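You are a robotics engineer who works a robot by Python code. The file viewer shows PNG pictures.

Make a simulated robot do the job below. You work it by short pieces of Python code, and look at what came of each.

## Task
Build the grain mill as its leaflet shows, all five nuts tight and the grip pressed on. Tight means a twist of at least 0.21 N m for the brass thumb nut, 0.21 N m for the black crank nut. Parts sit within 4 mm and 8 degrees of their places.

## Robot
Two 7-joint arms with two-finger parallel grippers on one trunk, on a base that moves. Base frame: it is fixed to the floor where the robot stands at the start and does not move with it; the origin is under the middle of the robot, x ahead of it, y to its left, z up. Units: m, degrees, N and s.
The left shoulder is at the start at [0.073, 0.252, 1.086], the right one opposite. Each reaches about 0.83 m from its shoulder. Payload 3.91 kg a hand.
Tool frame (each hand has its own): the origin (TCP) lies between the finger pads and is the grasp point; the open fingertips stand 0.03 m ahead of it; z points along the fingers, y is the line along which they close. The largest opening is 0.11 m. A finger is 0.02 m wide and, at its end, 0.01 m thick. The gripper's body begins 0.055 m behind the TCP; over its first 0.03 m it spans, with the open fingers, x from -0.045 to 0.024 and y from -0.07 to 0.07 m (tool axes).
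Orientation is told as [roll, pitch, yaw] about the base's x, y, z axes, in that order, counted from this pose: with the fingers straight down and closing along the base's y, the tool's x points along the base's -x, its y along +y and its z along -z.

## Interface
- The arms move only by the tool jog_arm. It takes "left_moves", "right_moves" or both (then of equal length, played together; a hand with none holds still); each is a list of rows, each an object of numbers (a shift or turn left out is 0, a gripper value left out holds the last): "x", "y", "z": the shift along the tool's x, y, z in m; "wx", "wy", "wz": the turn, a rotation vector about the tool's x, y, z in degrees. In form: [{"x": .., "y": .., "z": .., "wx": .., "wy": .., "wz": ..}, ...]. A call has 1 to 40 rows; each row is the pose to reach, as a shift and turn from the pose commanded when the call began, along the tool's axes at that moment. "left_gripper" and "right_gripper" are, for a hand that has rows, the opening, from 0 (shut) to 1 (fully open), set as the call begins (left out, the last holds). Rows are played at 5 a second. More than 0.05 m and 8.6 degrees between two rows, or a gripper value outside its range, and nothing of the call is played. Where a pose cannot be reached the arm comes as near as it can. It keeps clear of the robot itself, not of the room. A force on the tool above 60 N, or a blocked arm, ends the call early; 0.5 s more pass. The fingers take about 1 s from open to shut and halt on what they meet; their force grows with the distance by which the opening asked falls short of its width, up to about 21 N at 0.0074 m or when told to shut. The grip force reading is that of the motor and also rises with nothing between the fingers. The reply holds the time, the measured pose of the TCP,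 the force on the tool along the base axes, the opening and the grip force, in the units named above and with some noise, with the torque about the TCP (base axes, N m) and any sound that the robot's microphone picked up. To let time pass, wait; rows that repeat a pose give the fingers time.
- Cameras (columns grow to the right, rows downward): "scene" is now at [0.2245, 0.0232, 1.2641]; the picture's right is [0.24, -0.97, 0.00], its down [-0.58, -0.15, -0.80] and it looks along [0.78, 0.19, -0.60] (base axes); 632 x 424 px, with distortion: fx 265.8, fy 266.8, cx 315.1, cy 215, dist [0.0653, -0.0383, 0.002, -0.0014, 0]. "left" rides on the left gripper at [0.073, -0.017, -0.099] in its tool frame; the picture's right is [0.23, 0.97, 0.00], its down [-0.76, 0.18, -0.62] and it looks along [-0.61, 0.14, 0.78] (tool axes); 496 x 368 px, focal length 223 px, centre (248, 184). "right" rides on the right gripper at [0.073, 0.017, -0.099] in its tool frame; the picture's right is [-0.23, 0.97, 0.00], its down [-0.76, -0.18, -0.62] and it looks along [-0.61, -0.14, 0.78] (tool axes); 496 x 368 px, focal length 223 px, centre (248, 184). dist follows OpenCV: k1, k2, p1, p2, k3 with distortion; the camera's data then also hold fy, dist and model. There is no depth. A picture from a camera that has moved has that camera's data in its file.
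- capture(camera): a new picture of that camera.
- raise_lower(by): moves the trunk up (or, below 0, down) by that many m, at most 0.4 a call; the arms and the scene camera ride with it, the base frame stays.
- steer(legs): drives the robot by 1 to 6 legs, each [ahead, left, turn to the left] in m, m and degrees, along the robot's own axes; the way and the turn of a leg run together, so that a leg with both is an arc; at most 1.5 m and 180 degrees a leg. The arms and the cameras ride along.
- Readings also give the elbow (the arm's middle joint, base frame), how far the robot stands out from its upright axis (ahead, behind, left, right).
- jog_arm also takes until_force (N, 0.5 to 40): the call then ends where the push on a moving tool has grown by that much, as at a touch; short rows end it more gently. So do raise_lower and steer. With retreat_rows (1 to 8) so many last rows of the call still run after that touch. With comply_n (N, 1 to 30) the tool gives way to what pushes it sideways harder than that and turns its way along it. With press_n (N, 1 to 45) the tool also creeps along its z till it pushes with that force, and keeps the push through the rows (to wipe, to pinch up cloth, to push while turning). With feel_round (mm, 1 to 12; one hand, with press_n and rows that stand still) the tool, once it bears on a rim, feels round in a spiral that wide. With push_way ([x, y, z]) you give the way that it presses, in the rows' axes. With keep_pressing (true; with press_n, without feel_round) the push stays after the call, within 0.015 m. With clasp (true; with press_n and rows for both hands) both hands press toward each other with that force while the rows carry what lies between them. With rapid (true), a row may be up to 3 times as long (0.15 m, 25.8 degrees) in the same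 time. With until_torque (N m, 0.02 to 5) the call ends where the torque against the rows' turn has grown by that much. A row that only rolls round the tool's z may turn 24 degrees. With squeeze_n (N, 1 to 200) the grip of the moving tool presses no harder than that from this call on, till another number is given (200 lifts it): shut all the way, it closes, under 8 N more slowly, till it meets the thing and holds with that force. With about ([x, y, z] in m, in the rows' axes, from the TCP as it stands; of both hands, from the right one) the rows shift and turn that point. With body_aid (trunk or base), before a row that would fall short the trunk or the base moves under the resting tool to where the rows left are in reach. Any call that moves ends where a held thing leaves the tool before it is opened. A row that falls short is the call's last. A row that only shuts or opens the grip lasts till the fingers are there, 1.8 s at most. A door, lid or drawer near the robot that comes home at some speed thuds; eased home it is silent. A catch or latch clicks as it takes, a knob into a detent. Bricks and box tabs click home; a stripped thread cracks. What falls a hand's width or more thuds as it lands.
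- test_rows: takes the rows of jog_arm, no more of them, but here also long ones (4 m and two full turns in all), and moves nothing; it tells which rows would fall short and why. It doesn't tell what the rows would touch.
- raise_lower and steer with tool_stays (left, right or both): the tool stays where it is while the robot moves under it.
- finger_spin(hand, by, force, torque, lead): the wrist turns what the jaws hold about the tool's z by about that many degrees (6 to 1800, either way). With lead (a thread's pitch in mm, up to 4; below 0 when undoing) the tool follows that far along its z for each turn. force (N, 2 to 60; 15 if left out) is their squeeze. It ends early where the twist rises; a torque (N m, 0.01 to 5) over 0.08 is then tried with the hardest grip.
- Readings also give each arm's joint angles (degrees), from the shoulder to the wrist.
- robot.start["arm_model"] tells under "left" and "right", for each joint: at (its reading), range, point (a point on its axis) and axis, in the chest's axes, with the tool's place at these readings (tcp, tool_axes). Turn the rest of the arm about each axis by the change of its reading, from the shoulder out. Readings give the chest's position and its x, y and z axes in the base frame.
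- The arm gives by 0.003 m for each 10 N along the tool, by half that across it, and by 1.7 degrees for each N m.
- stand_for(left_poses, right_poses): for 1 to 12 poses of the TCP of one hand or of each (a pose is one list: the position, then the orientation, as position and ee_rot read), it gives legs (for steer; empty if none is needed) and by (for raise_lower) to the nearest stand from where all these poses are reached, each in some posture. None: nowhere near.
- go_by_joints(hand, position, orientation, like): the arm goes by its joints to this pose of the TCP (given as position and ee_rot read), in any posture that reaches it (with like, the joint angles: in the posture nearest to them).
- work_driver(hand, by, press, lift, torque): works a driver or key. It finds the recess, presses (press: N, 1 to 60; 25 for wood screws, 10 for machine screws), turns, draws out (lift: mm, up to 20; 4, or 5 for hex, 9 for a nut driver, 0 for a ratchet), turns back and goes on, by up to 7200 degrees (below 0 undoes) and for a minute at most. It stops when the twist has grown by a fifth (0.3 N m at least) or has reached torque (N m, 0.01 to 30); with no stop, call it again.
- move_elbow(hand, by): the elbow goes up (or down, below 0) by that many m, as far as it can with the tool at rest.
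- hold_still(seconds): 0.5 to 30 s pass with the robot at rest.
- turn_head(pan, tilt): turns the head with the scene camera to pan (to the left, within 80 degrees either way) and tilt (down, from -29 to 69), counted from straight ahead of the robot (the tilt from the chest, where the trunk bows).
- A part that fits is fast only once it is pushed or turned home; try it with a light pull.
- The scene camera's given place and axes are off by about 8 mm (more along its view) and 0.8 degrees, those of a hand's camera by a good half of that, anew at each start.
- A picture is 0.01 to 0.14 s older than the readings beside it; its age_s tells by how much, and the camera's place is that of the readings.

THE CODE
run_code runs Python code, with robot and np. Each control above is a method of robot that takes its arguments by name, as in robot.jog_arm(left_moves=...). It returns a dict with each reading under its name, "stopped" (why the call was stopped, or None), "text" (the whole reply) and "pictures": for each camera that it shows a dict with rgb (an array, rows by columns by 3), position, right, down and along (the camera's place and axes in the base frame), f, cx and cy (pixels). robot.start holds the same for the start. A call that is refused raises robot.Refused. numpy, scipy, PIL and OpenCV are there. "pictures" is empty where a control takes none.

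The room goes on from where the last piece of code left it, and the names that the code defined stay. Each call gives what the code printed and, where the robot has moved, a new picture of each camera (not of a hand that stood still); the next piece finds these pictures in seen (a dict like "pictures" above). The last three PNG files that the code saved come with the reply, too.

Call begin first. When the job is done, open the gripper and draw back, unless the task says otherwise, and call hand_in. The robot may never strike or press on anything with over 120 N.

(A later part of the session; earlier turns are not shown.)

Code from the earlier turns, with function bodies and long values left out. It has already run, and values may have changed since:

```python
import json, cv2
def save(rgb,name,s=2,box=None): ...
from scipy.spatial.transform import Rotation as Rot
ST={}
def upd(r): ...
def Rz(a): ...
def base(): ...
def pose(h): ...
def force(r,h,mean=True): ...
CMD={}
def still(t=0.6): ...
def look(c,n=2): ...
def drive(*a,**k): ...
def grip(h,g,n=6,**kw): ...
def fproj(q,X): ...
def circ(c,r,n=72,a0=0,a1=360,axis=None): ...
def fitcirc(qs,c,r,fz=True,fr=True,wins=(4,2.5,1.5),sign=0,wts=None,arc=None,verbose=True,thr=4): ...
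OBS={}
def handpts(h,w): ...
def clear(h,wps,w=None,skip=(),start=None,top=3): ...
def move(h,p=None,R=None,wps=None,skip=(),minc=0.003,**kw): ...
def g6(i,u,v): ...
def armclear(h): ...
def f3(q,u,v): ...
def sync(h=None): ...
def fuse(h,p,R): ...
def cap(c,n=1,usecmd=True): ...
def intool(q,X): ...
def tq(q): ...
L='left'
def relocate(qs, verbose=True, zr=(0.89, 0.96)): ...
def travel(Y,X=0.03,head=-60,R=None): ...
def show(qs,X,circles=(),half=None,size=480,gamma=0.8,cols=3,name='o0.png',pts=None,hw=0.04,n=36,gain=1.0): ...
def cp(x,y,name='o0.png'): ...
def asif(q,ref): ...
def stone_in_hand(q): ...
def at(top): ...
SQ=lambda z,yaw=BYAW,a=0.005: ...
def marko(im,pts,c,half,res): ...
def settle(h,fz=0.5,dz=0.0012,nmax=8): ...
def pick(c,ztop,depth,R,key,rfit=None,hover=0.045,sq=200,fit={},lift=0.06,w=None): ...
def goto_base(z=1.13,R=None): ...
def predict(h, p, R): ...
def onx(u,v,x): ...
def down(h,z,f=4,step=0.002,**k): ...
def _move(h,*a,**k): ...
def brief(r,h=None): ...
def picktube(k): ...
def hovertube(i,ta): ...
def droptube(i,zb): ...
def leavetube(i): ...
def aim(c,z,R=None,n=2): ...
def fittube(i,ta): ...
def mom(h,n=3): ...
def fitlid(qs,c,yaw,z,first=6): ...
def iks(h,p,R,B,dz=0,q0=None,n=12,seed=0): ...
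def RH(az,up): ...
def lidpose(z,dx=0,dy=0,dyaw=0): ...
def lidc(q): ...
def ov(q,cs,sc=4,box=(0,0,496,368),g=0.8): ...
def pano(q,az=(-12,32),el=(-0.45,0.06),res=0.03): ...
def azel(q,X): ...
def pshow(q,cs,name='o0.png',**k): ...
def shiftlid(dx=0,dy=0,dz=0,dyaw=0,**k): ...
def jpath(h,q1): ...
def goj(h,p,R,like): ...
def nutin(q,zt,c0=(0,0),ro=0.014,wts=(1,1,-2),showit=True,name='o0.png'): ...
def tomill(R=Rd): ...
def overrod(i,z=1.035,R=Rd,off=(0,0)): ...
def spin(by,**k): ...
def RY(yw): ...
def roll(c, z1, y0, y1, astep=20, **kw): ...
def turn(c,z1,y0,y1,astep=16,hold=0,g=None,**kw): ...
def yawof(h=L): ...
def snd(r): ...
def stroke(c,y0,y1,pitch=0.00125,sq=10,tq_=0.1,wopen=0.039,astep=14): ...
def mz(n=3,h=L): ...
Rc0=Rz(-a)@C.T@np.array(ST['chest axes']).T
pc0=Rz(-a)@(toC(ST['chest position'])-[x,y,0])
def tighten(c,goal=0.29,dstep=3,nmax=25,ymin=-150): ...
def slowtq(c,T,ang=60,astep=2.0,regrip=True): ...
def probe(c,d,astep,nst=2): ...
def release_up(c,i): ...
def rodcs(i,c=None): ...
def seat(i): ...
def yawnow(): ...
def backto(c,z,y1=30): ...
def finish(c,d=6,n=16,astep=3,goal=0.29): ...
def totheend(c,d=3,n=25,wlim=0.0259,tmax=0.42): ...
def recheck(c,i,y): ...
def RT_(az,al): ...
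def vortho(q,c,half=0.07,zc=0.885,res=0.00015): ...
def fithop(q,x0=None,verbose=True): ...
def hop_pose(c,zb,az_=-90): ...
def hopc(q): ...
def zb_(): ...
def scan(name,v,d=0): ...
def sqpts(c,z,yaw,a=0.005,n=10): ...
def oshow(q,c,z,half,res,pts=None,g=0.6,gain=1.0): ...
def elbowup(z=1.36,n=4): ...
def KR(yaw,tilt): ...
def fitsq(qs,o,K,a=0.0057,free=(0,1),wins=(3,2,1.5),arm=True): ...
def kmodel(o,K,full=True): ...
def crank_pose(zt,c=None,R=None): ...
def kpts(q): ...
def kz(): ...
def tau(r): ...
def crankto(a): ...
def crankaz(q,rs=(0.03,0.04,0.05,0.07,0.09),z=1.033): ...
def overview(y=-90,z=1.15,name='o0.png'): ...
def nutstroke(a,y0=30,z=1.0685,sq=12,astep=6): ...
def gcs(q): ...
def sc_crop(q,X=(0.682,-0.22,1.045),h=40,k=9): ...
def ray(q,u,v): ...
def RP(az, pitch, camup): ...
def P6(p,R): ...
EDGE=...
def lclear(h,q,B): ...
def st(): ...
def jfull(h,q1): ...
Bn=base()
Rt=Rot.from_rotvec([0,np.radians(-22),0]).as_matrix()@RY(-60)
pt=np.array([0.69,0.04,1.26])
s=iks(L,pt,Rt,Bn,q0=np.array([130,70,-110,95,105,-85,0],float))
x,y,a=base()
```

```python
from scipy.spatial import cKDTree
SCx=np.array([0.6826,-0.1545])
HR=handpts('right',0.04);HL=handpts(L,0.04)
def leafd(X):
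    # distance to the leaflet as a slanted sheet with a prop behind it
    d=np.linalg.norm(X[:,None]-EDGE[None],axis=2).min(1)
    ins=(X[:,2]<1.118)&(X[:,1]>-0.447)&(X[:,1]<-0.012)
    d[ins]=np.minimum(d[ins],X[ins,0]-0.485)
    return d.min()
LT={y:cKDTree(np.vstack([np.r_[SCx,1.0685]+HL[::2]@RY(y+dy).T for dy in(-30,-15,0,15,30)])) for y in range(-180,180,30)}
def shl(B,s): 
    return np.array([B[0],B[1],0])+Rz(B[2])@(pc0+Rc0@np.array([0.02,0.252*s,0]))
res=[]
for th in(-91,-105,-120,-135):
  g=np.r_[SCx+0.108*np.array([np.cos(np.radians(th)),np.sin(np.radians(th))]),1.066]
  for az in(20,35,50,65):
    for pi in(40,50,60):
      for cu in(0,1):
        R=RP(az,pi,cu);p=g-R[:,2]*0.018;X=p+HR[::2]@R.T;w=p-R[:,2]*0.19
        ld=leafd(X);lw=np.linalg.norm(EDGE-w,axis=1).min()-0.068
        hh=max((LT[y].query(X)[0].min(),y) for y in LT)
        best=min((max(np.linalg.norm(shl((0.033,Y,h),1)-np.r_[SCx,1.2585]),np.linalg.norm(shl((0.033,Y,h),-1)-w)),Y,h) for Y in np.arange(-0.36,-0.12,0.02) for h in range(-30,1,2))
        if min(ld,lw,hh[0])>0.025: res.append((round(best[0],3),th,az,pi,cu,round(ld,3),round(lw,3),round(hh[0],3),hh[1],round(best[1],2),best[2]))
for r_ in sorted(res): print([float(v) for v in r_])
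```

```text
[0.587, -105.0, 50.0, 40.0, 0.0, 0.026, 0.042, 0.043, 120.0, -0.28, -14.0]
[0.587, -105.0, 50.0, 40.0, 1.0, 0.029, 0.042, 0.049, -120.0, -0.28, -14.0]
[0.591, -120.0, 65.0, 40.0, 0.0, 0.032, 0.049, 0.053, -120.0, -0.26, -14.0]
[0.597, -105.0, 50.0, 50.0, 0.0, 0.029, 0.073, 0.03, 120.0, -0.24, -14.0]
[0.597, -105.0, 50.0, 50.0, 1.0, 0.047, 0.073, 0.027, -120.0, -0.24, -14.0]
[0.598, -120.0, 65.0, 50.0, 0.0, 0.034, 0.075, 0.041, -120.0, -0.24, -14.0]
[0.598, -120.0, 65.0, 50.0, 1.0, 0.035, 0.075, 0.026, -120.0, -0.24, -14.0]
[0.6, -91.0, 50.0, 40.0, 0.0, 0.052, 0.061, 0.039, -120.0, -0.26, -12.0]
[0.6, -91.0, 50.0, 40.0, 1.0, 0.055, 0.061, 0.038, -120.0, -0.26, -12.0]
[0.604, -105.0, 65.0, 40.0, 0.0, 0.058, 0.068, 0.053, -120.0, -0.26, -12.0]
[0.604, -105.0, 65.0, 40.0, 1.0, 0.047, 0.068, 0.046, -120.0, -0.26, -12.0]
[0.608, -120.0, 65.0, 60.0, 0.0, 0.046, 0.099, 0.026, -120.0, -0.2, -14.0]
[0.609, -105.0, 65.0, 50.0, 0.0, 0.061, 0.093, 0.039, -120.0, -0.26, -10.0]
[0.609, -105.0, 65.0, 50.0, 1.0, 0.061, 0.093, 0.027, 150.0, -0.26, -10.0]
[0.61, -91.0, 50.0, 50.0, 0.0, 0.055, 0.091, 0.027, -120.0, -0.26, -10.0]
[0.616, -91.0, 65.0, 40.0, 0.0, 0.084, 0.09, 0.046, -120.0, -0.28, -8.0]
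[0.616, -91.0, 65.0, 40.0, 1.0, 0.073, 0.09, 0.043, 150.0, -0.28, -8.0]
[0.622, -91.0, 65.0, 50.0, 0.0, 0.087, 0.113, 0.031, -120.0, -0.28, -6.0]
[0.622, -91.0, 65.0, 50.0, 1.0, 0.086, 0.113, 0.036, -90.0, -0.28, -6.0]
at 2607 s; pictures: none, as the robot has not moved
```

```python
B1=(0.033,-0.26,-12)
g=np.array([0.680,-0.2655,1.066])
for az,pi in[(45,42),(50,42)]:
  for cu in(0,1):
    R=RP(az,pi,cu);s=iks('right',g-R[:,2]*0.018,R,B1,n=24);seen_=[]
    for a in s:
        if not any(np.abs(a[1]-b[1]).max()<20 for b in seen_): seen_.append(a)
    print(az,pi,cu)
    for a in seen_[:6]: print('   ',a[0],a[1].tolist(),a[2].tolist(),a[3].tolist(),lclear('right',a[1],B1))
for yw in(-150,-120,-90):
    s=iks(L,np.r_[SCx,1.0685],RY(yw),B1,q0=np.array([112,20,-110,50,105,-75,-30.]))
    print(' L',yw,[(a[0],a[1].tolist(),a[2].tolist(),lclear(L,a[1],B1)) for a in s[:1]])
```

```text
45 42 0
    24.8 [94.0, 2.0, -87.0, 56.0, 87.0, -41.0, -4.0] [0.32, -0.56, 1.21] [0.57, -0.37, 1.21] [0.149, 0.134, 0.019]
    22.0 [84.0, -1.0, -65.0, 56.0, 67.0, -53.0, -8.0] [0.32, -0.54, 1.16] [0.57, -0.37, 1.21] [0.124, 0.109, 0.005]
    13.9 [114.0, -4.0, -128.0, 56.0, -37.0, 21.0, 158.0] [0.32, -0.53, 1.31] [0.57, -0.37, 1.21] [0.194, 0.179, 0.05]
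    7.2 [118.0, -9.0, -140.0, 56.0, -8.0, 18.0, 139.0] [0.32, -0.51, 1.33] [0.57, -0.37, 1.21] [0.201, 0.186, 0.047]
    0.9 [82.0, -2.0, -61.0, 56.0, -115.0, 55.0, 171.0] [0.31, -0.54, 1.16] [0.57, -0.37, 1.21] [0.118, 0.103, 0.001]
45 42 1
    24.4 [91.0, 1.0, -80.0, 56.0, -100.0, 45.0, -5.0] [0.32, -0.56, 1.2] [0.57, -0.37, 1.21] [0.14, 0.125, 0.017]
    20.9 [110.0, -2.0, -120.0, 56.0, -53.0, 24.0, -14.0] [0.32, -0.54, 1.29] [0.57, -0.37, 1.21] [0.182, 0.167, 0.042]
    9.4 [70.0, -14.0, -29.0, 56.0, -142.0, 69.0, -22.0] [0.3, -0.48, 1.11] [0.57, -0.37, 1.21] [0.087, 0.072, -0.016]
    5.8 [68.0, -17.0, -22.0, 56.0, 31.0, -71.0, 154.0] [0.29, -0.46, 1.1] [0.57, -0.37, 1.21] [0.085, 0.07, -0.02]
    0.0 [106.0, -0.0, -111.0, 56.0, 113.0, -28.0, 172.0] [0.33, -0.55, 1.27] [0.57, -0.37, 1.21] [0.173, 0.158, 0.038]
50 42 0
    23.1 [104.0, 0.0, -106.0, 52.0, 118.0, -33.0, -21.0] [0.33, -0.55, 1.26] [0.58, -0.38, 1.21] [0.167, 0.152, 0.043]
    21.8 [85.0, -1.0, -66.0, 52.0, 75.0, -53.0, -17.0] [0.32, -0.54, 1.17] [0.58, -0.38, 1.21] [0.125, 0.11, 0.004]
    17.8 [107.0, -1.0, -115.0, 52.0, -49.0, 29.0, 154.0] [0.33, -0.54, 1.27] [0.58, -0.38, 1.21] [0.173, 0.158, 0.041]
    16.4 [77.0, -7.0, -46.0, 52.0, 58.0, -62.0, -22.0] [0.31, -0.52, 1.14] [0.58, -0.38, 1.21] [0.101, 0.086, -0.01]
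    11.8 [115.0, -7.0, -135.0, 52.0, -10.0, 24.0, 134.0] [0.32, -0.52, 1.31] [0.58, -0.38, 1.21] [0.191, 0.176, 0.051]
    8.5 [88.0, -0.0, -73.0, 52.0, -98.0, 49.0, 164.0] [0.32, -0.55, 1.19] [0.58, -0.38, 1.21] [0.132, 0.117, 0.009]
50 42 1
    23.7 [91.0, 1.0, -79.0, 52.0, -92.0, 46.0, -16.0] [0.32, -0.55, 1.2] [0.58, -0.38, 1.21] [0.14, 0.125, 0.017]
    20.4 [110.0, -3.0, -120.0, 52.0, -40.0, 27.0, -30.0] [0.33, -0.54, 1.29] [0.58, -0.38, 1.21] [0.18, 0.165, 0.05]
    8.1 [93.0, 1.0, -84.0, 52.0, 92.0, -43.0, 164.0] [0.32, -0.55, 1.21] [0.58, -0.38, 1.21] [0.144, 0.129, 0.018]
    7.8 [71.0, -15.0, -24.0, 52.0, -141.0, 70.0, -30.0] [0.3, -0.47, 1.12] [0.58, -0.38, 1.21] [0.087, 0.072, -0.018]
    7.4 [71.0, -16.0, -24.0, 52.0, 38.0, -71.0, 149.0] [0.3, -0.47, 1.11] [0.58, -0.38, 1.21] [0.087, 0.072, -0.016]
 L -150 [(31.3, [109.0, 23.0, -107.0, 53.0, 104.0, -84.0, -110.0], [0.43, 0.02, 1.28], [0.113, 0.098, 0.094])]
 L -120 [(31.8, [109.0, 23.0, -108.0, 53.0, 106.0, -83.0, -80.0], [0.43, 0.02, 1.29], [0.112, 0.097, 0.093])]
 L -90 [(32.5, [110.0, 23.0, -110.0, 53.0, 107.0, -82.0, -50.0], [0.43, 0.02, 1.29], [0.117, 0.102, 0.097])]
at 2607 s; pictures: none, as the robot has not moved
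```

```python
drive(0.028,-0.262,-12,tool_stays='left');st()
Rr=RP(50,45,0)
print(pose('right')[0],ST['right_joint angles'])
wps=[([0.52,-0.52,1.25],RP(25,50,0)),([0.62,-0.40,1.24],Rr)]
print(clear('right',wps))
for p,R in wps: print(predict('right',np.array(p),R))
```

```text
base [  0.0275  -0.2586 -12.    ] stopped None [0.651, 0.28, 0.524, 0.625] [0.0774, -0.2493, 1.2545]
['stops so far: 2']
[0.2, 0.186, 0.181] [115.1, 42.5, -86.0, 77.3, 82.3, -91.7, -14.2] [0.38 0.13 1.32] [ 0.6707 -0.0711  1.2382] [ 0.3372 -0.6321  1.2297]
[ 0.3372 -0.6321  1.2297] [122.3, 71.3, -84.4, 129.1, 94.0, -89.6, 49.0]
[('leaflet', 0.0986), ('gripin', 0.1736), ('pinin', 0.2008)]
([0.398, 0.398, 0.244], array([113.,  45., -83., 102.,  88., -67.,  24.]), array([ 0.19, -0.77,  1.32]))
([0.271, 0.256, 0.185], array([105.,  20., -76.,  70.,  98., -62., -13.]), array([ 0.28, -0.66,  1.29]))
at 2610 s; pictures: scene, right
```

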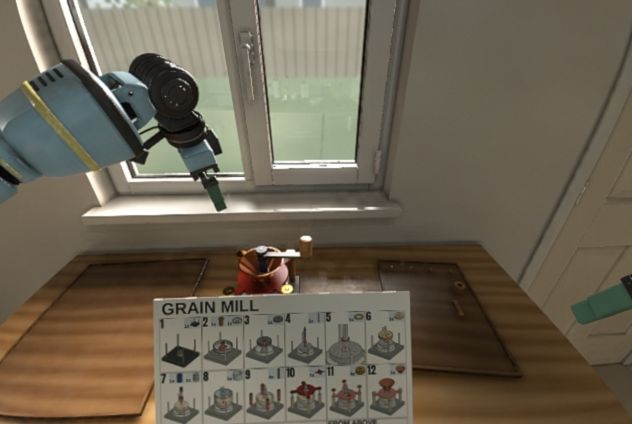

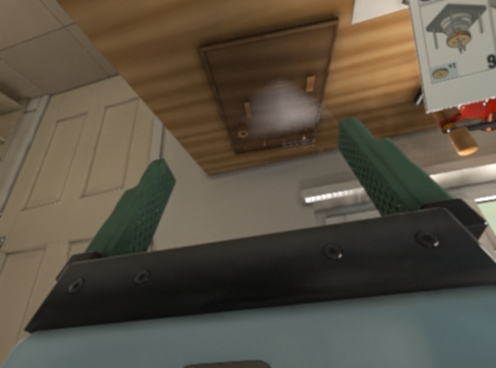

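```python
sync()
move('right',wps=wps,grip=0.55,step=0.025);print(armclear('right'))
move(L,wps=[([0.675,-0.12,1.19],RY(-90)),([0.683,-0.125,1.15],RY(-90))],step=0.02);st()
q1=look(L,3)
```

```text
right p [ 0.6181 -0.4006  1.242 ] rot [  0.2 -45.3  49.9] F [ 0.   0.  -0.6] M [-0.   -0.01 -0.01] w 0.0604 gf 0.0 elb [ 0.28 -0.66  1.29] q [106  21 -78  70 101 -61 -13]
[0.277, 0.262, 0.188]
left p [ 0.6836 -0.1249  1.1512] rot [  0.   -0.2 -89.9] F [ 0.2  0.7 -0.6] M [0.01 0.02 0.02] w 0.1098 gf 0.0 elb [0.42 0.03 1.29] q [106  25 -86  49  90 -99 -54]
[0.122, 0.107, 0.114] [106.5, 25.2, -85.8, 49.2, 90.2, -99.3, -53.7] [0.42 0.03 1.29] [ 0.6836 -0.1249  1.1512] [ 0.6181 -0.4004  1.242 ]
at 2617 s; pictures: scene, right, left
```

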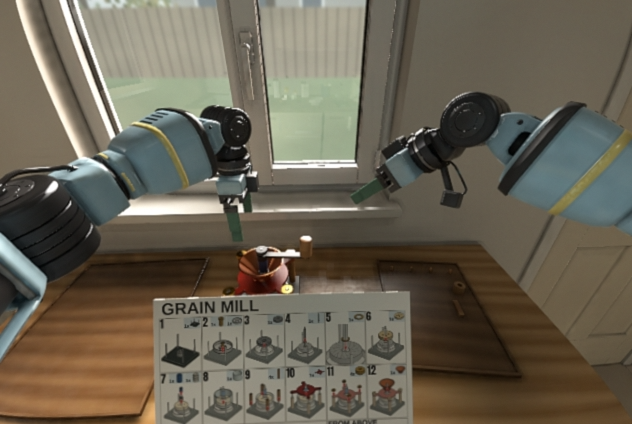

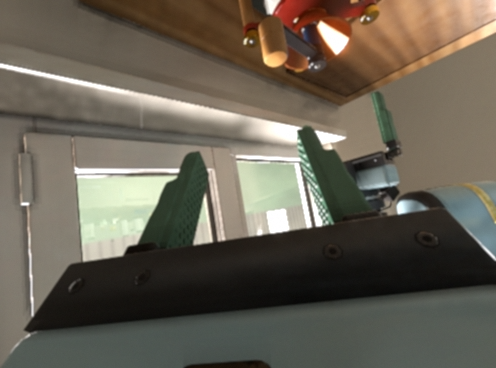

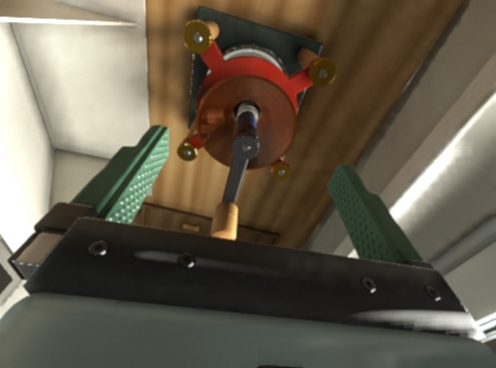

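```python
move(L,[0.683,-0.165,1.125],RY(-90),step=0.015,quiet=True);q2=look(L,4)
for q in(q1,q2):
    fitcirc([q],[0.683,-0.1528,1.014],0.0565,fz=False,fr=False)
    fitcirc([q],[0.6825,-0.1575,1.0485],0.0131,fz=False,fr=False,wins=(3,2,1.5))
im=oshow(q2,[0.6826,-0.1555],1.0485,0.03,0.00007,[[0.6826,-0.1528],[0.6825,-0.1575]],g=0.6)
save(im,'s0.png',1)
im=oshow(q2,[0.6826,-0.19],1.034,0.12,0.0003,[[0.6826,-0.1528],[0.680,-0.2645]],g=0.7)
save(im,'s1.png',1)
```

```text
circle [ 0.6829 -0.1534  1.014 ] D 0.113 n [51] med 0.54
circle [ 0.6831 -0.1578  1.0485] D 0.0262 n [46] med 0.49
circle [ 0.683  -0.1542  1.014 ] D 0.113 n [50] med 0.45
circle [ 0.6831 -0.1584  1.0485] D 0.0262 n [43] med 0.33
at 2619 s; pictures: scene, left, s0.png, s1.png
```

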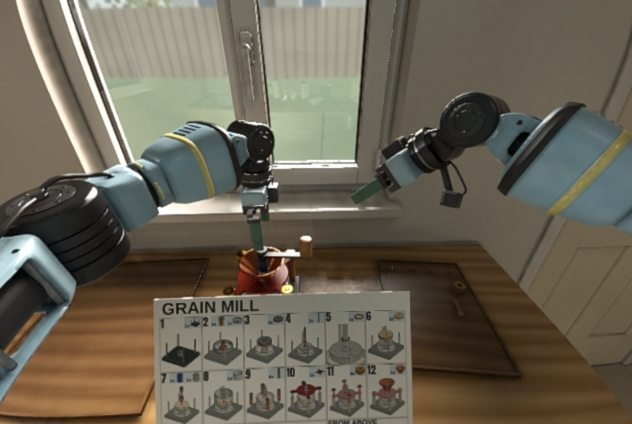

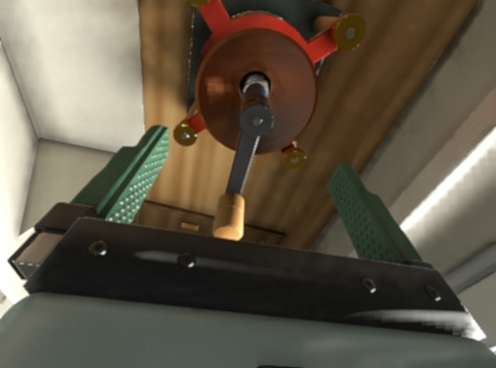

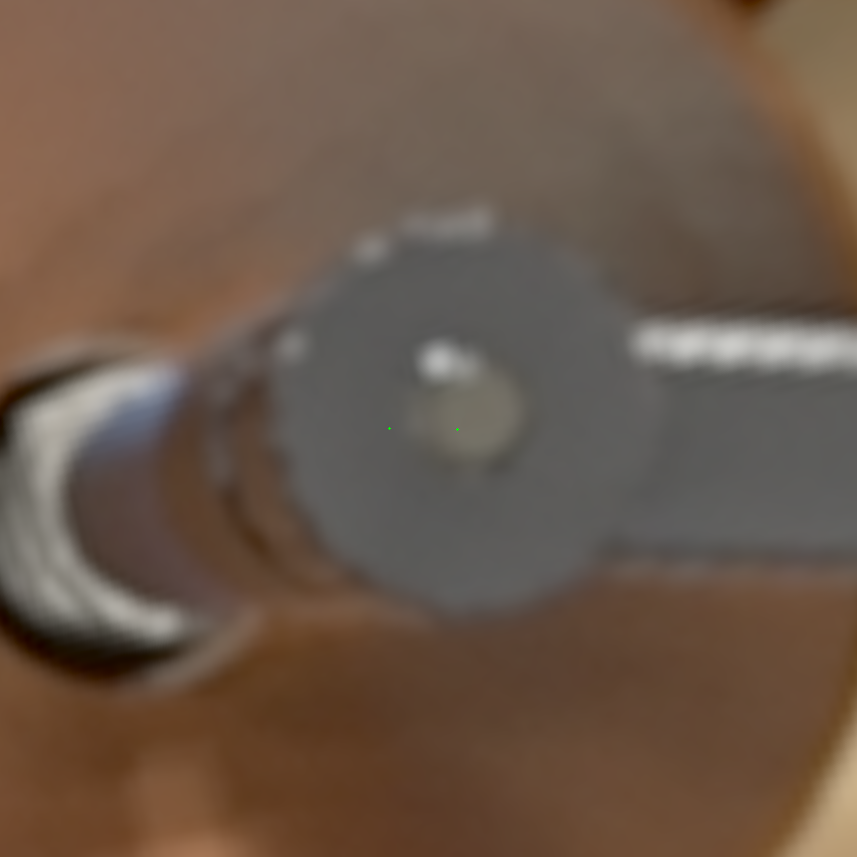

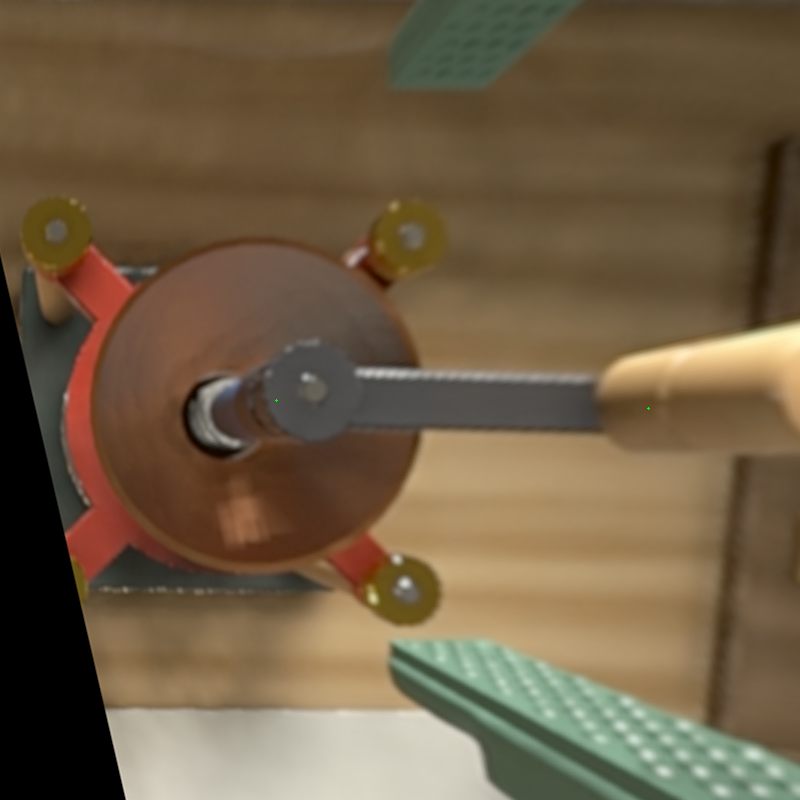

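```python
g=np.array([0.6806,-0.2635,1.066]);Rr=RP(50,45,0);pg=g-Rr[:,2]*0.016
OBS['gripin']=('c',0.6805,-0.2650,0.0165,1.03,1.084)
tr=cKDTree(pg+handpts('right',0.045)@Rr.T)
print([(y,round(tr.query(np.r_[SCx,1.0685]+handpts(L,0.045)@RY(y).T)[0].min(),3)) for y in range(-210,-20,15)])
move(L,[0.683,-0.14,1.14],RY(-105),step=0.015,quiet=True)
pre=pg-Rr[:,2]*0.065
print(predict('right',pre,Rr),predict('right',pg,Rr),clear('right',[(pre,Rr),(pg,Rr)],top=6))
move('right',pre+[0,0,0.04],Rr,step=0.02);print(armclear('right'))
r=upd(robot.move_elbow(hand='right',by=0.04));still(0.5);sync('right');print(armclear('right'),ST['right_joint angles'],predict('right',pg,Rr))
```

```text
[(-210, np.float64(0.026)), (-195, np.float64(0.016)), (-180, np.float64(0.017)), (-165, np.float64(0.023)), (-150, np.float64(0.035)), (-135, np.float64(0.052)), (-120, np.float64(0.056)), (-105, np.float64(0.046)), (-90, np.float64(0.03)), (-75, np.float64(0.016)), (-60, np.float64(0.017)), (-45, np.float64(0.025)), (-30, np.float64(0.026))]
([0.19, 0.175, 0.068], array([ 97.,   8., -84.,  63.,  92., -49., -10.]), array([ 0.31, -0.6 ,  1.24])) ([0.139, 0.124, 0.028], array([ 93.,  -4., -84.,  44.,  95., -47., -20.]), array([ 0.32, -0.53,  1.22])) [('gripin', 0.0128), ('crankin', 0.0157), ('pinin', 0.0231), ('leaflet', 0.0265), ('hopperin', 0.046), ('blkin', 0.0618)]
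right p [ 0.6443 -0.3072  1.1624] rot [ -0.2 -44.9  50.2] F [-0.9 -0.5 -0.5] M [-0.01 -0.04 -0.01] w 0.0604 gf 0.1 elb [ 0.31 -0.59  1.26] q [100   8 -83  62  94 -53 -10]
[0.199, 0.184, 0.101]
[0.224, 0.209, 0.113] [109.1, 7.6, -98.3, 62.1, 109.9, -43.9, -12.1] ([0.151, 0.136, 0.037], array([ 99.,  -3., -98.,  45., 110., -41., -22.]), array([ 0.32, -0.53,  1.24]))
at 2624 s; pictures: scene, right, left
```

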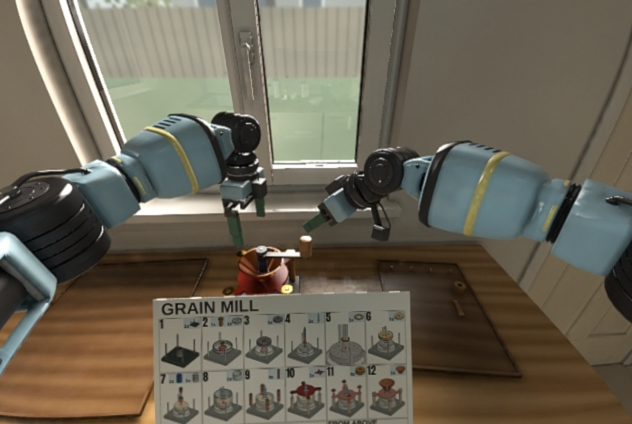

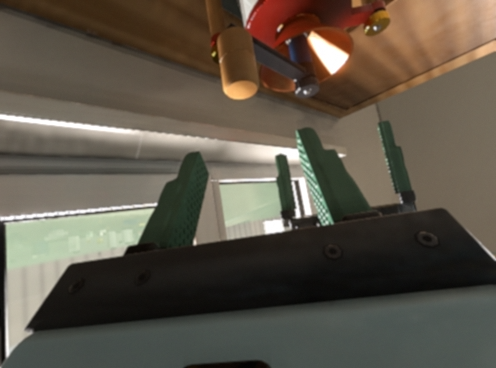

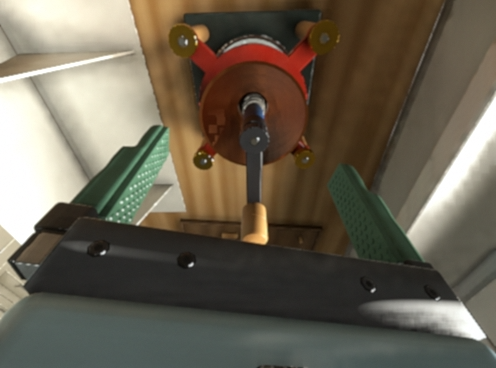

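```python
r=upd(robot.move_elbow(hand='right',by=0.035));still(0.5);sync('right');print(armclear('right'),ST['right_joint angles'],predict('right',pg,Rr))
move('right',pg-Rr[:,2]*0.05,Rr,step=0.008,until_force=4);print(armclear('right'),predict('right',pg,Rr))
qr=look('right',3)
im=np.clip(qr['rgb'],0,255).astype(np.uint8).copy();im=(255*(im/255)**0.7).astype(np.uint8);im=cv2.resize(im,None,fx=2,fy=2,interpolation=cv2.INTER_CUBIC)
for P in np.vstack([circ([0.6805,-0.2645,1.034],0.015,16),circ([0.6805,-0.267,1.082],0.015,16),circ([0.683,-0.158,1.0485],0.013,16)]):
    u,v=fproj(qr,P[None])[0];cv2.circle(im,(int(u*2+.5),int(v*2+.5)),1,(0,255,0),-1)
save(im,'s0.png',1)
```

```text
[0.245, 0.23, 0.122] [116.3, 5.7, -112.1, 62.2, 127.0, -36.9, -17.9] ([0.163, 0.148, 0.045], array([ 104.,   -5., -111.,   45.,  127.,  -36.,  -26.]), array([ 0.32, -0.52,  1.27]))
right p [ 0.6501 -0.3005  1.1132] rot [ -0.2 -44.9  50.2] F [-0.   0.4  0.2] M [-0.01  0.    0.  ] w 0.0604 gf 0.0 elb [ 0.31 -0.57  1.31] q [ 111    4 -114   60  126  -33  -20]
[0.216, 0.201, 0.079] ([0.163, 0.148, 0.046], array([ 104.,   -5., -111.,   45.,  128.,  -36.,  -26.]), array([ 0.32, -0.52,  1.27]))
at 2629 s; pictures: scene, right, s0.png
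```

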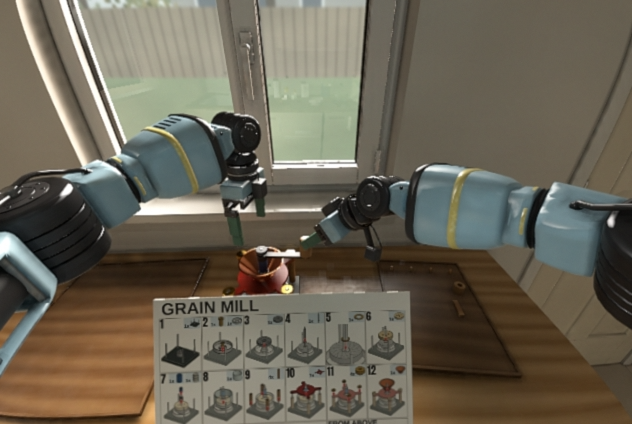

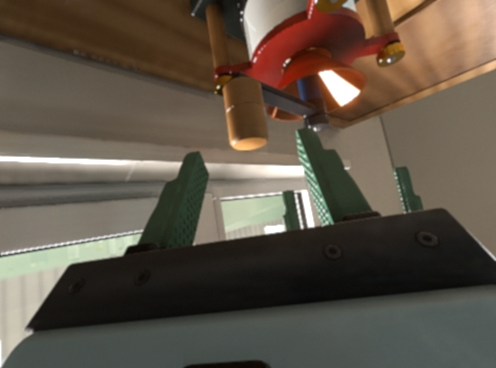

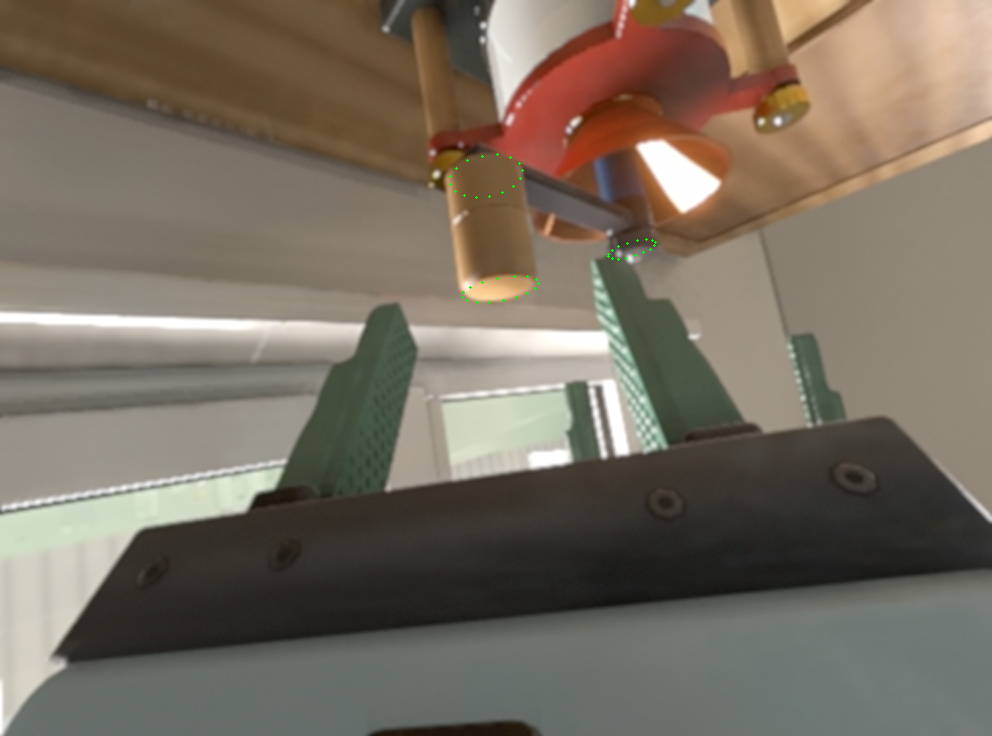

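```python
move('right',pg,Rr,step=0.005,until_force=3);print(armclear('right'))
NC=np.array([0.6830,-0.1578])
move(L,np.r_[NC,1.11],RY(-100),step=0.01,grip=0.40,skip='all');still(0.8)
qn=look(L,3);fitcirc([qn],[0.683,-0.158,1.0485],0.0131,fz=False,fr=False,wins=(3,2,1.5))
print(CMD[L][0],ST['left_gripper_width'],armclear(L))
im=oshow(qn,NC,1.0485,0.025,0.00006,[NC],g=0.6);save(im,'s0.png',1)
```

```text
right p [ 0.6728 -0.2718  1.0783] rot [  0.5 -45.3  49.8] F [ 0.1 -0.   0.1] M [-0.01  0.   -0.01] w 0.0604 gf 0.0 elb [ 0.32 -0.53  1.26] q [ 104   -4 -110   45  126  -36  -26]
[0.163, 0.148, 0.046]
left p [ 0.6819 -0.1571  1.1099] rot [  -0.1    0.3 -100.1] F [-0.2 -0.5 -0.2] M [ 0.01 -0.   -0.02] w 0.0437 gf 0.0 elb [0.43 0.01 1.27] q [103  22 -87  48  89 -96 -61]
circle [ 0.6828 -0.1581  1.0485] D 0.0262 n [50] med 0.38
[ 0.6829 -0.1576  1.11  ] 0.0437 [0.099, 0.084, 0.091]
at 2634 s; pictures: scene, right, left, s0.png
```

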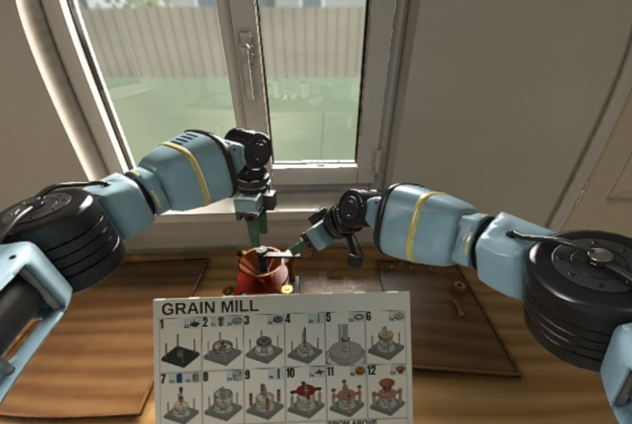

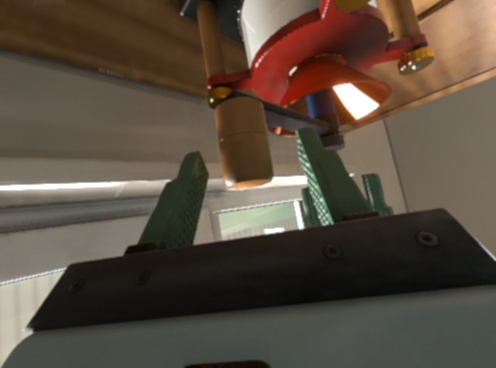

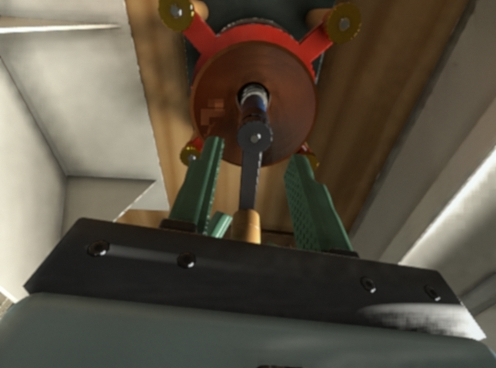

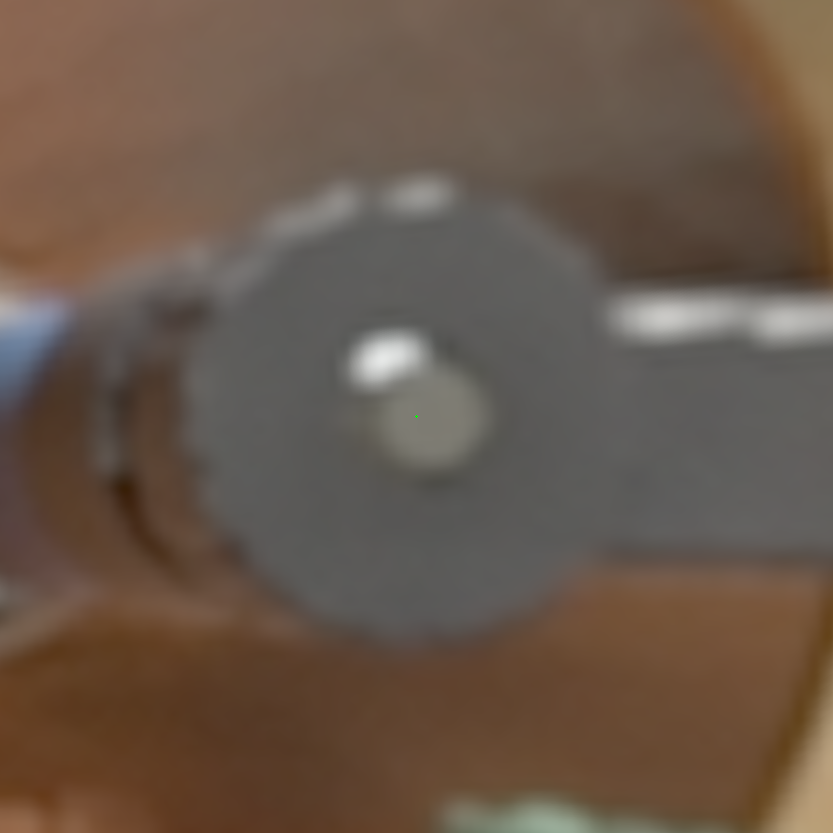

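```python
move(L,np.r_[NC,1.069],RY(-100),step=0.006,skip='all',until_force=3)
print(mom(L,3))
grip(L,0.0,n=8,squeeze_n=12);print(ST['left_gripper_width'],mom(L,3))
for dy in(0.0015,0.003,0.0045):
    move(L,[NC[0],NC[1]+dy,CMD[L][0][2]],RY(-100),skip='all',quiet=True);F,M=mom(L,3);print(dy,np.round(F,2),np.round(M,3),ST['left_gripper_width'])
qn=look(L,3);qr=look('right',2)
im=oshow(qn,[0.683,-0.19],1.034,0.1,0.00025,[[0.683,-0.1533],[0.6805,-0.2612]],g=0.6);save(im,'s0.png',1)
```

```text
left p [ 0.6826 -0.1586  1.069 ] rot [  -0.1    0.2 -100.1] F [-0.8 -0.3 -0.4] M [-0.01  0.03  0.  ] w 0.0437 gf 0.1 elb [0.42 0.01 1.25] q [100  22 -89  49  90 -91 -61]
(array([-0.02,  0.04, -0.15]), array([-0.004,  0.016, -0.   ]))
0.0262 (array([ 0.11, -0.22, -0.02]), array([ 0.  , -0.01,  0.  ]))
0.0015 [ 0.26 -0.28  0.06] [-0.046 -0.019  0.   ] 0.0261
0.003 [ 0.26 -0.38 -0.02] [-0.063 -0.016  0.   ] 0.0261
0.0045 [ 0.02 -0.46  0.06] [-0.068 -0.056 -0.023] 0.0261
at 2649 s; pictures: scene, left, s0.png
```

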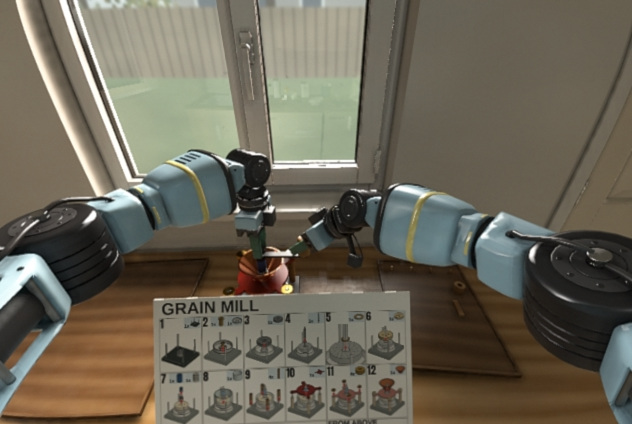

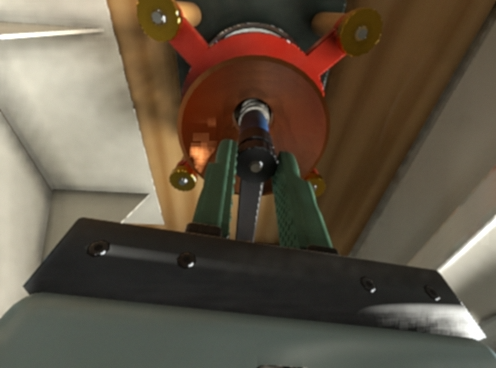

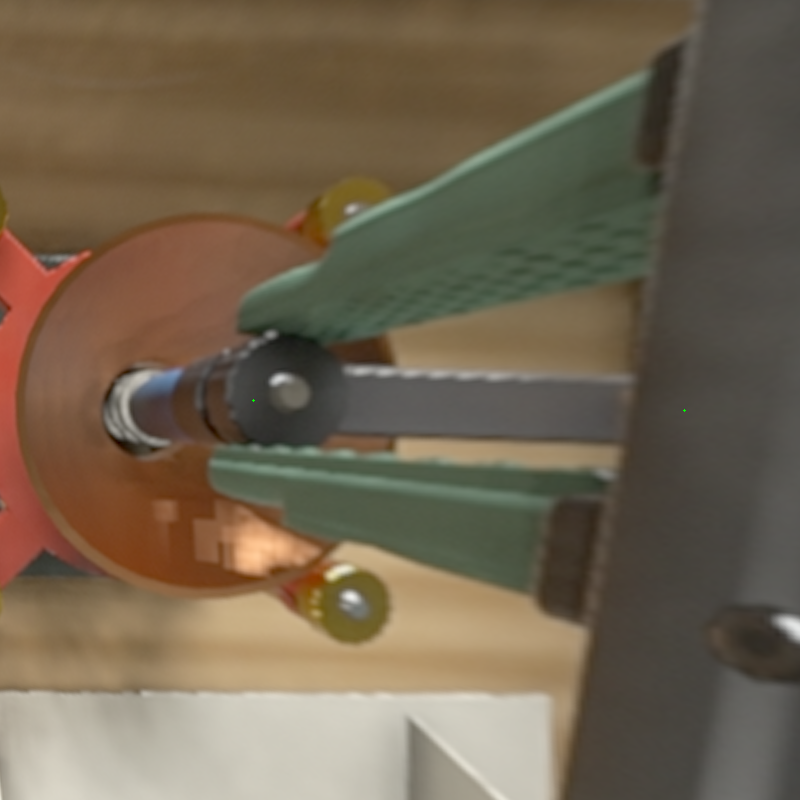

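```python
NC=CMD[L][0][:2].copy();print(NC)
grip('right',0.33,n=4)
print(ST['right_gripper_width'],mom('right',2))
grip('right',0.0,n=9,squeeze_n=15);print(ST['right_gripper_width'],ST['right_gripper_force'])
print('R',mom('right',3));print('L',mom(L,3))
```

```text
[ 0.683  -0.1532]
0.0366 (array([ 0.23, -0.08, -0.01]), array([ 0.002, -0.027, -0.01 ]))
0.029 12.1
R (array([0.08, 2.86, 0.09]), array([-0.036, -0.063,  0.026]))
L (array([-0.02, -2.62, -0.2 ]), array([-0.038, -0.052, -0.023]))
at 2657 s; pictures: scene, right
```

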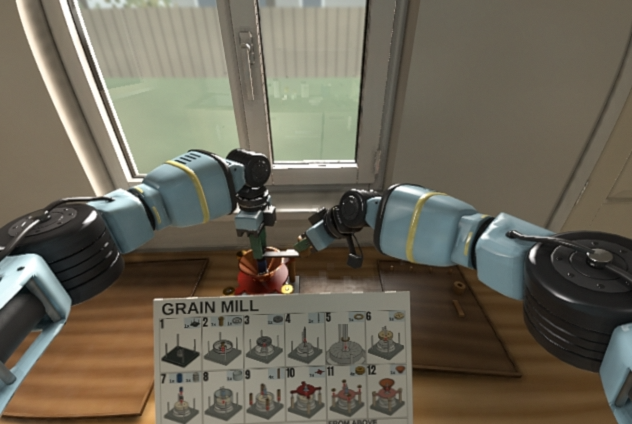

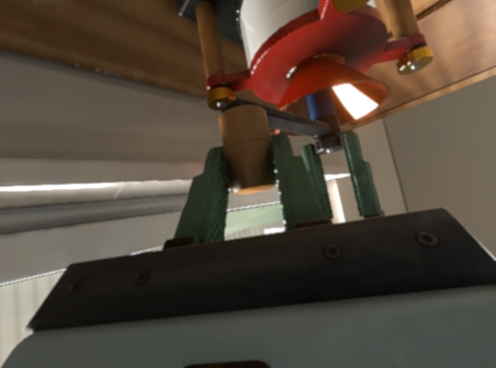

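```python
move('right',CMD['right'][0]+[0,0.0009,0],CMD['right'][1],skip='all',quiet=True)
print('R',mom('right',3));print('L',mom(L,2))
grip(L,0.0,n=3,squeeze_n=200)
def tw(c,d,n,tmax=0.40,wlim=1):
    hist=[]
    for i in range(n):
        y=yawnow();z=CMD[L][0][2]
        r=upd(robot.jog_arm(left_moves=roll(c,z,y,y-d,3)));CMD[L]=(np.r_[c[:2],z],RY(y-d))
        hist.append((round(y-d),r['left_moment'][2],r['left_gripper_width']))
        print(hist[-1],'FL',force(r,L,False).round(1),'FR',force(r,'right',False).round(1),r['right_gripper_width'],r['stopped'] or '')
        if snd(r): print(snd(r));break
        if r['stopped'] or r['left_gripper_width']>=wlim or (len(hist)>2 and np.mean([h[1] for h in hist[-3:]])>tmax): break
    return hist
h=tw(NC,5,9)
```

```text
R (array([-0.11, -0.35,  0.59]), array([0.003, 0.016, 0.007]))
L (array([-0.05,  0.5 , -0.02]), array([-0.033, -0.037, -0.025]))
(-105, 0.05, 0.0256) FL [0.9 0.9 0.3] FR [-1.2 -1.6  1.6] 0.029 
(-110, 0.0, 0.0256) FL [-0.2 -0.4 -0.4] FR [-0.1 -0.8  0.5] 0.029 
(-115, 0.07, 0.0256) FL [-0.1 -1.1  0.4] FR [-0.8 -0.2  0.4] 0.029 
(-120, 0.08, 0.0256) FL [-0.6 -1.   0.7] FR [-0.3 -0.7 -0.9] 0.029 
(-125, 0.04, 0.0256) FL [ 0.5 -1.   0.4] FR [-0.6  0.4  1. ] 0.029 
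(-130, 0.06, 0.0256) FL [-0.4  0.5  0. ] FR [-1.  -0.8  0.4] 0.029 
(-135, 0.06, 0.0256) FL [-0.  -0.2 -0.3] FR [-0.8 -0.2 -0.2] 0.029 
(-140, 0.07, 0.0256) FL [0.  0.9 0.3] FR [ 0.1  0.1 -0.1] 0.029 
(-145, 0.08, 0.0256) FL [ 0.3  0.  -0.4] FR [ 0.1 -1.   0.6] 0.029
at 2666 s; pictures: scene, left
```

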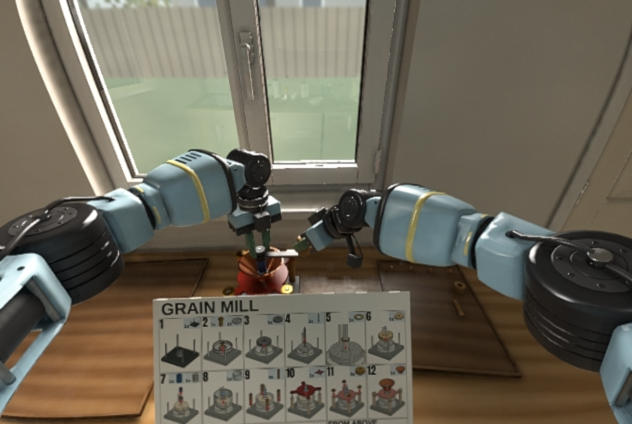

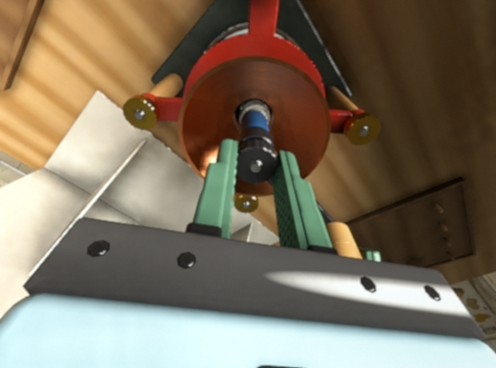

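```python
def regrip(y1):
    grip(L,0.33,n=4)
    turn(NC,CMD[L][0][2],yawnow(),y1,astep=12,hold=1)
    print('open: FL',force(ST,L,False).round(1),'FR',force(ST,'right',False).round(1),armclear(L),armclear('right'))
    grip(L,0.0,n=7,squeeze_n=200);print('w',ST['left_gripper_width'],force(ST,L).round(1),ST['left_moment'])
regrip(-100)
h=tw(NC,5,9,tmax=0.33)
```

```text
open: FL [-0.1  0.1  0.1] FR [-0.8 -0.2  1.1] [0.083, 0.068, 0.069] [0.163, 0.148, 0.045]
w 0.0258 [-0.   0.1 -0.2] [0.03, 0.02, -0.01]
(-105, 0.07, 0.0258) FL [ 0.5 -0.5 -0.4] FR [ 0.5 -0.9  0.4] 0.029 
(-110, 0.12, 0.0258) FL [-0.2  0.9 -0.4] FR [-1.6 -0.2 -0.5] 0.029 
(-115, 0.08, 0.0258) FL [0.1 0.1 0.9] FR [-0.5 -0.5  0.7] 0.029 
(-120, 0.08, 0.0258) FL [ 0.3 -0.3  0.6] FR [-1.1  0.7  0.3] 0.029 
(-125, 0.15, 0.0258) FL [0.3 0.  0.5] FR [-0.6 -0.1  0.7] 0.029 
(-130, 0.07, 0.0258) FL [ 0.7 -0.8  0.3] FR [-0.6  1.4  0.2] 0.029 
(-135, 0.13, 0.0258) FL [ 0.8 -0.3  0.7] FR [-0.4  0.5 -0.6] 0.029 
(-140, 0.11, 0.0258) FL [0.3 0.4 0.7] FR [-0.8  0.2 -0.4] 0.029 
(-145, 0.13, 0.0258) FL [ 0.8  0.2 -0.7] FR [-1.  -0.7 -0.1] 0.029
at 2676 s; pictures: scene
```

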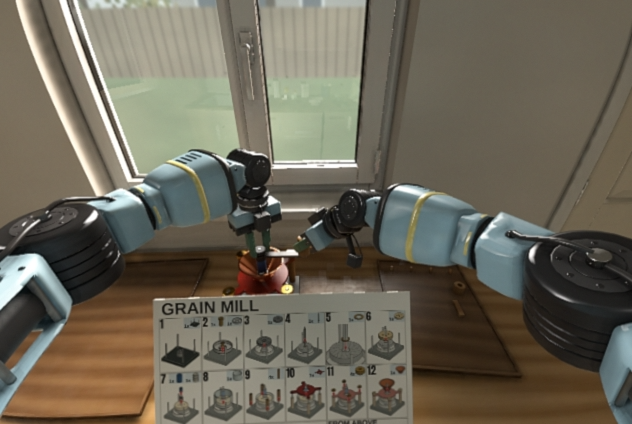

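```python
for k in range(2):
    regrip(-100)
    h=tw(NC,5,9,tmax=0.33)
    if len(h)<9: break
```

```text
open: FL [-1.1 -0.8 -1.1] FR [-0.8  0.8  1.3] [0.084, 0.069, 0.069] [0.163, 0.148, 0.045]
w 0.0258 [ 0.5 -0.1  0.3] [0.03, -0.01, 0.01]
(-105, 0.1, 0.0258) FL [ 0.7 -1.4 -0.7] FR [-0.6  0.9  1.2] 0.029 
(-110, 0.11, 0.0258) FL [-0.3 -0.1 -0.2] FR [-0.4  1.1  0.6] 0.029 
(-115, 0.12, 0.0258) FL [ 0.4 -0.9 -0.3] FR [-0.2  0.7  1.1] 0.029 
(-120, 0.09, 0.0258) FL [ 0.2 -0.1  1. ] FR [ 0.3  0.  -0.5] 0.029 
(-125, 0.14, 0.0258) FL [ 0.1 -0.9  1.1] FR [ 0.4  0.5 -0.1] 0.029 
(-130, 0.17, 0.0258) FL [ 0.5 -0.1  0.5] FR [-0.1  0.5 -1. ] 0.029 
(-135, 0.12, 0.0258) FL [1.2 0.9 1.5] FR [-0.8 -0.4  0.3] 0.029 
(-140, 0.15, 0.0258) FL [0.1 0.1 0.1] FR [-0.8  0.5 -0.1] 0.029 
(-145, 0.17, 0.0258) FL [0.1 0.8 0.3] FR [-1.1 -0.5 -0.3] 0.029 
open: FL [ 0.1 -0.4  0.1] FR [ 0.8 -0.6  0.4] [0.083, 0.068, 0.069] [0.163, 0.148, 0.045]
w 0.0257 [ 0.4 -0.1  0.2] [0.01, -0.01, 0.01]
(-105, 0.13, 0.0257) FL [ 0.7  0.4 -0.3] FR [ 0.2 -0.6 -0.2] 0.029 
(-110, 0.17, 0.0257) FL [ 1.8 -0.2  1. ] FR [-2.6 -0.5 -1. ] 0.029 
(-115, 0.15, 0.0257) FL [0.9 0.4 0.5] FR [-1.4 -0.5  0.4] 0.029 
(-120, 0.17, 0.0257) FL [-0.1 -0.4  0.5] FR [-1.4  0.1  0.6] 0.029 
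(-125, 0.17, 0.0257) FL [ 0.8 -0.2  0.4] FR [-1.5 -0.4 -0.7] 0.029 
(-130, 0.24, 0.0257) FL [ 1.  -0.2  0.7] FR [-1.5 -0.2 -0.3] 0.029 
(-135, 0.19, 0.0257) FL [2.8 0.5 0.7] FR [-1.6 -0.8  0.4] 0.029 
(-140, 0.26, 0.0257) FL [ 1.3 -0.5 -0.2] FR [-1.4  0.2 -0.6] 0.029 
(-145, 0.16, 0.0257) FL [ 0.2  0.1 -0.2] FR [-1.7 -0.4  0.4] 0.029
at 2698 s; pictures: scene
```

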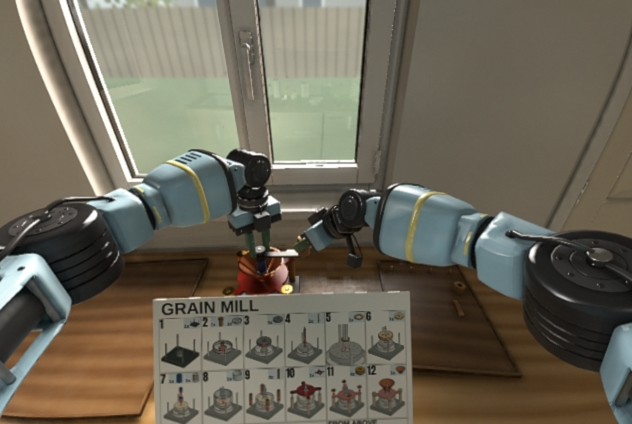

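```python
for k in range(3):
    regrip(-100)
    h=tw(NC,5,9,tmax=0.34,wlim=0.0264)
    print('mean of last 5',np.mean([a[1] for a in h[-5:]]))
    if len(h)<9: break
```

```text
open: FL [-0.1 -0.2 -0.1] FR [-1.3  1.2  0.7] [0.084, 0.069, 0.07] [0.163, 0.148, 0.046]
w 0.0262 [0.8 0.  0.2] [-0.01, -0.03, 0.08]
(-105, 0.24, 0.0262) FL [ 1.1 -1.1  0.3] FR [-2.2 -0.   0.2] 0.029 
(-110, 0.26, 0.0262) FL [ 2.  -0.3  0.7] FR [-1.8  0.1 -0.2] 0.029 
(-115, 0.2, 0.0262) FL [1.8 0.1 0.4] FR [-0.9  0.2  0. ] 0.029 
(-120, 0.15, 0.0262) FL [ 2.3 -0.4  0.8] FR [-1.8  0.4 -0.2] 0.029 
(-125, 0.21, 0.0262) FL [ 1.6 -0.5 -0.2] FR [-1.3  0.4  1.2] 0.029 
(-130, 0.32, 0.0262) FL [ 2.2 -1.4  0.3] FR [-2.9 -0.2  0.2] 0.029 
(-135, 0.26, 0.0266) FL [ 2.4 -0.3 -0.2] FR [-3.1 -0.7  0.5] 0.029 
mean of last 5 0.22799999999999998
at 2707 s; pictures: scene, left
```

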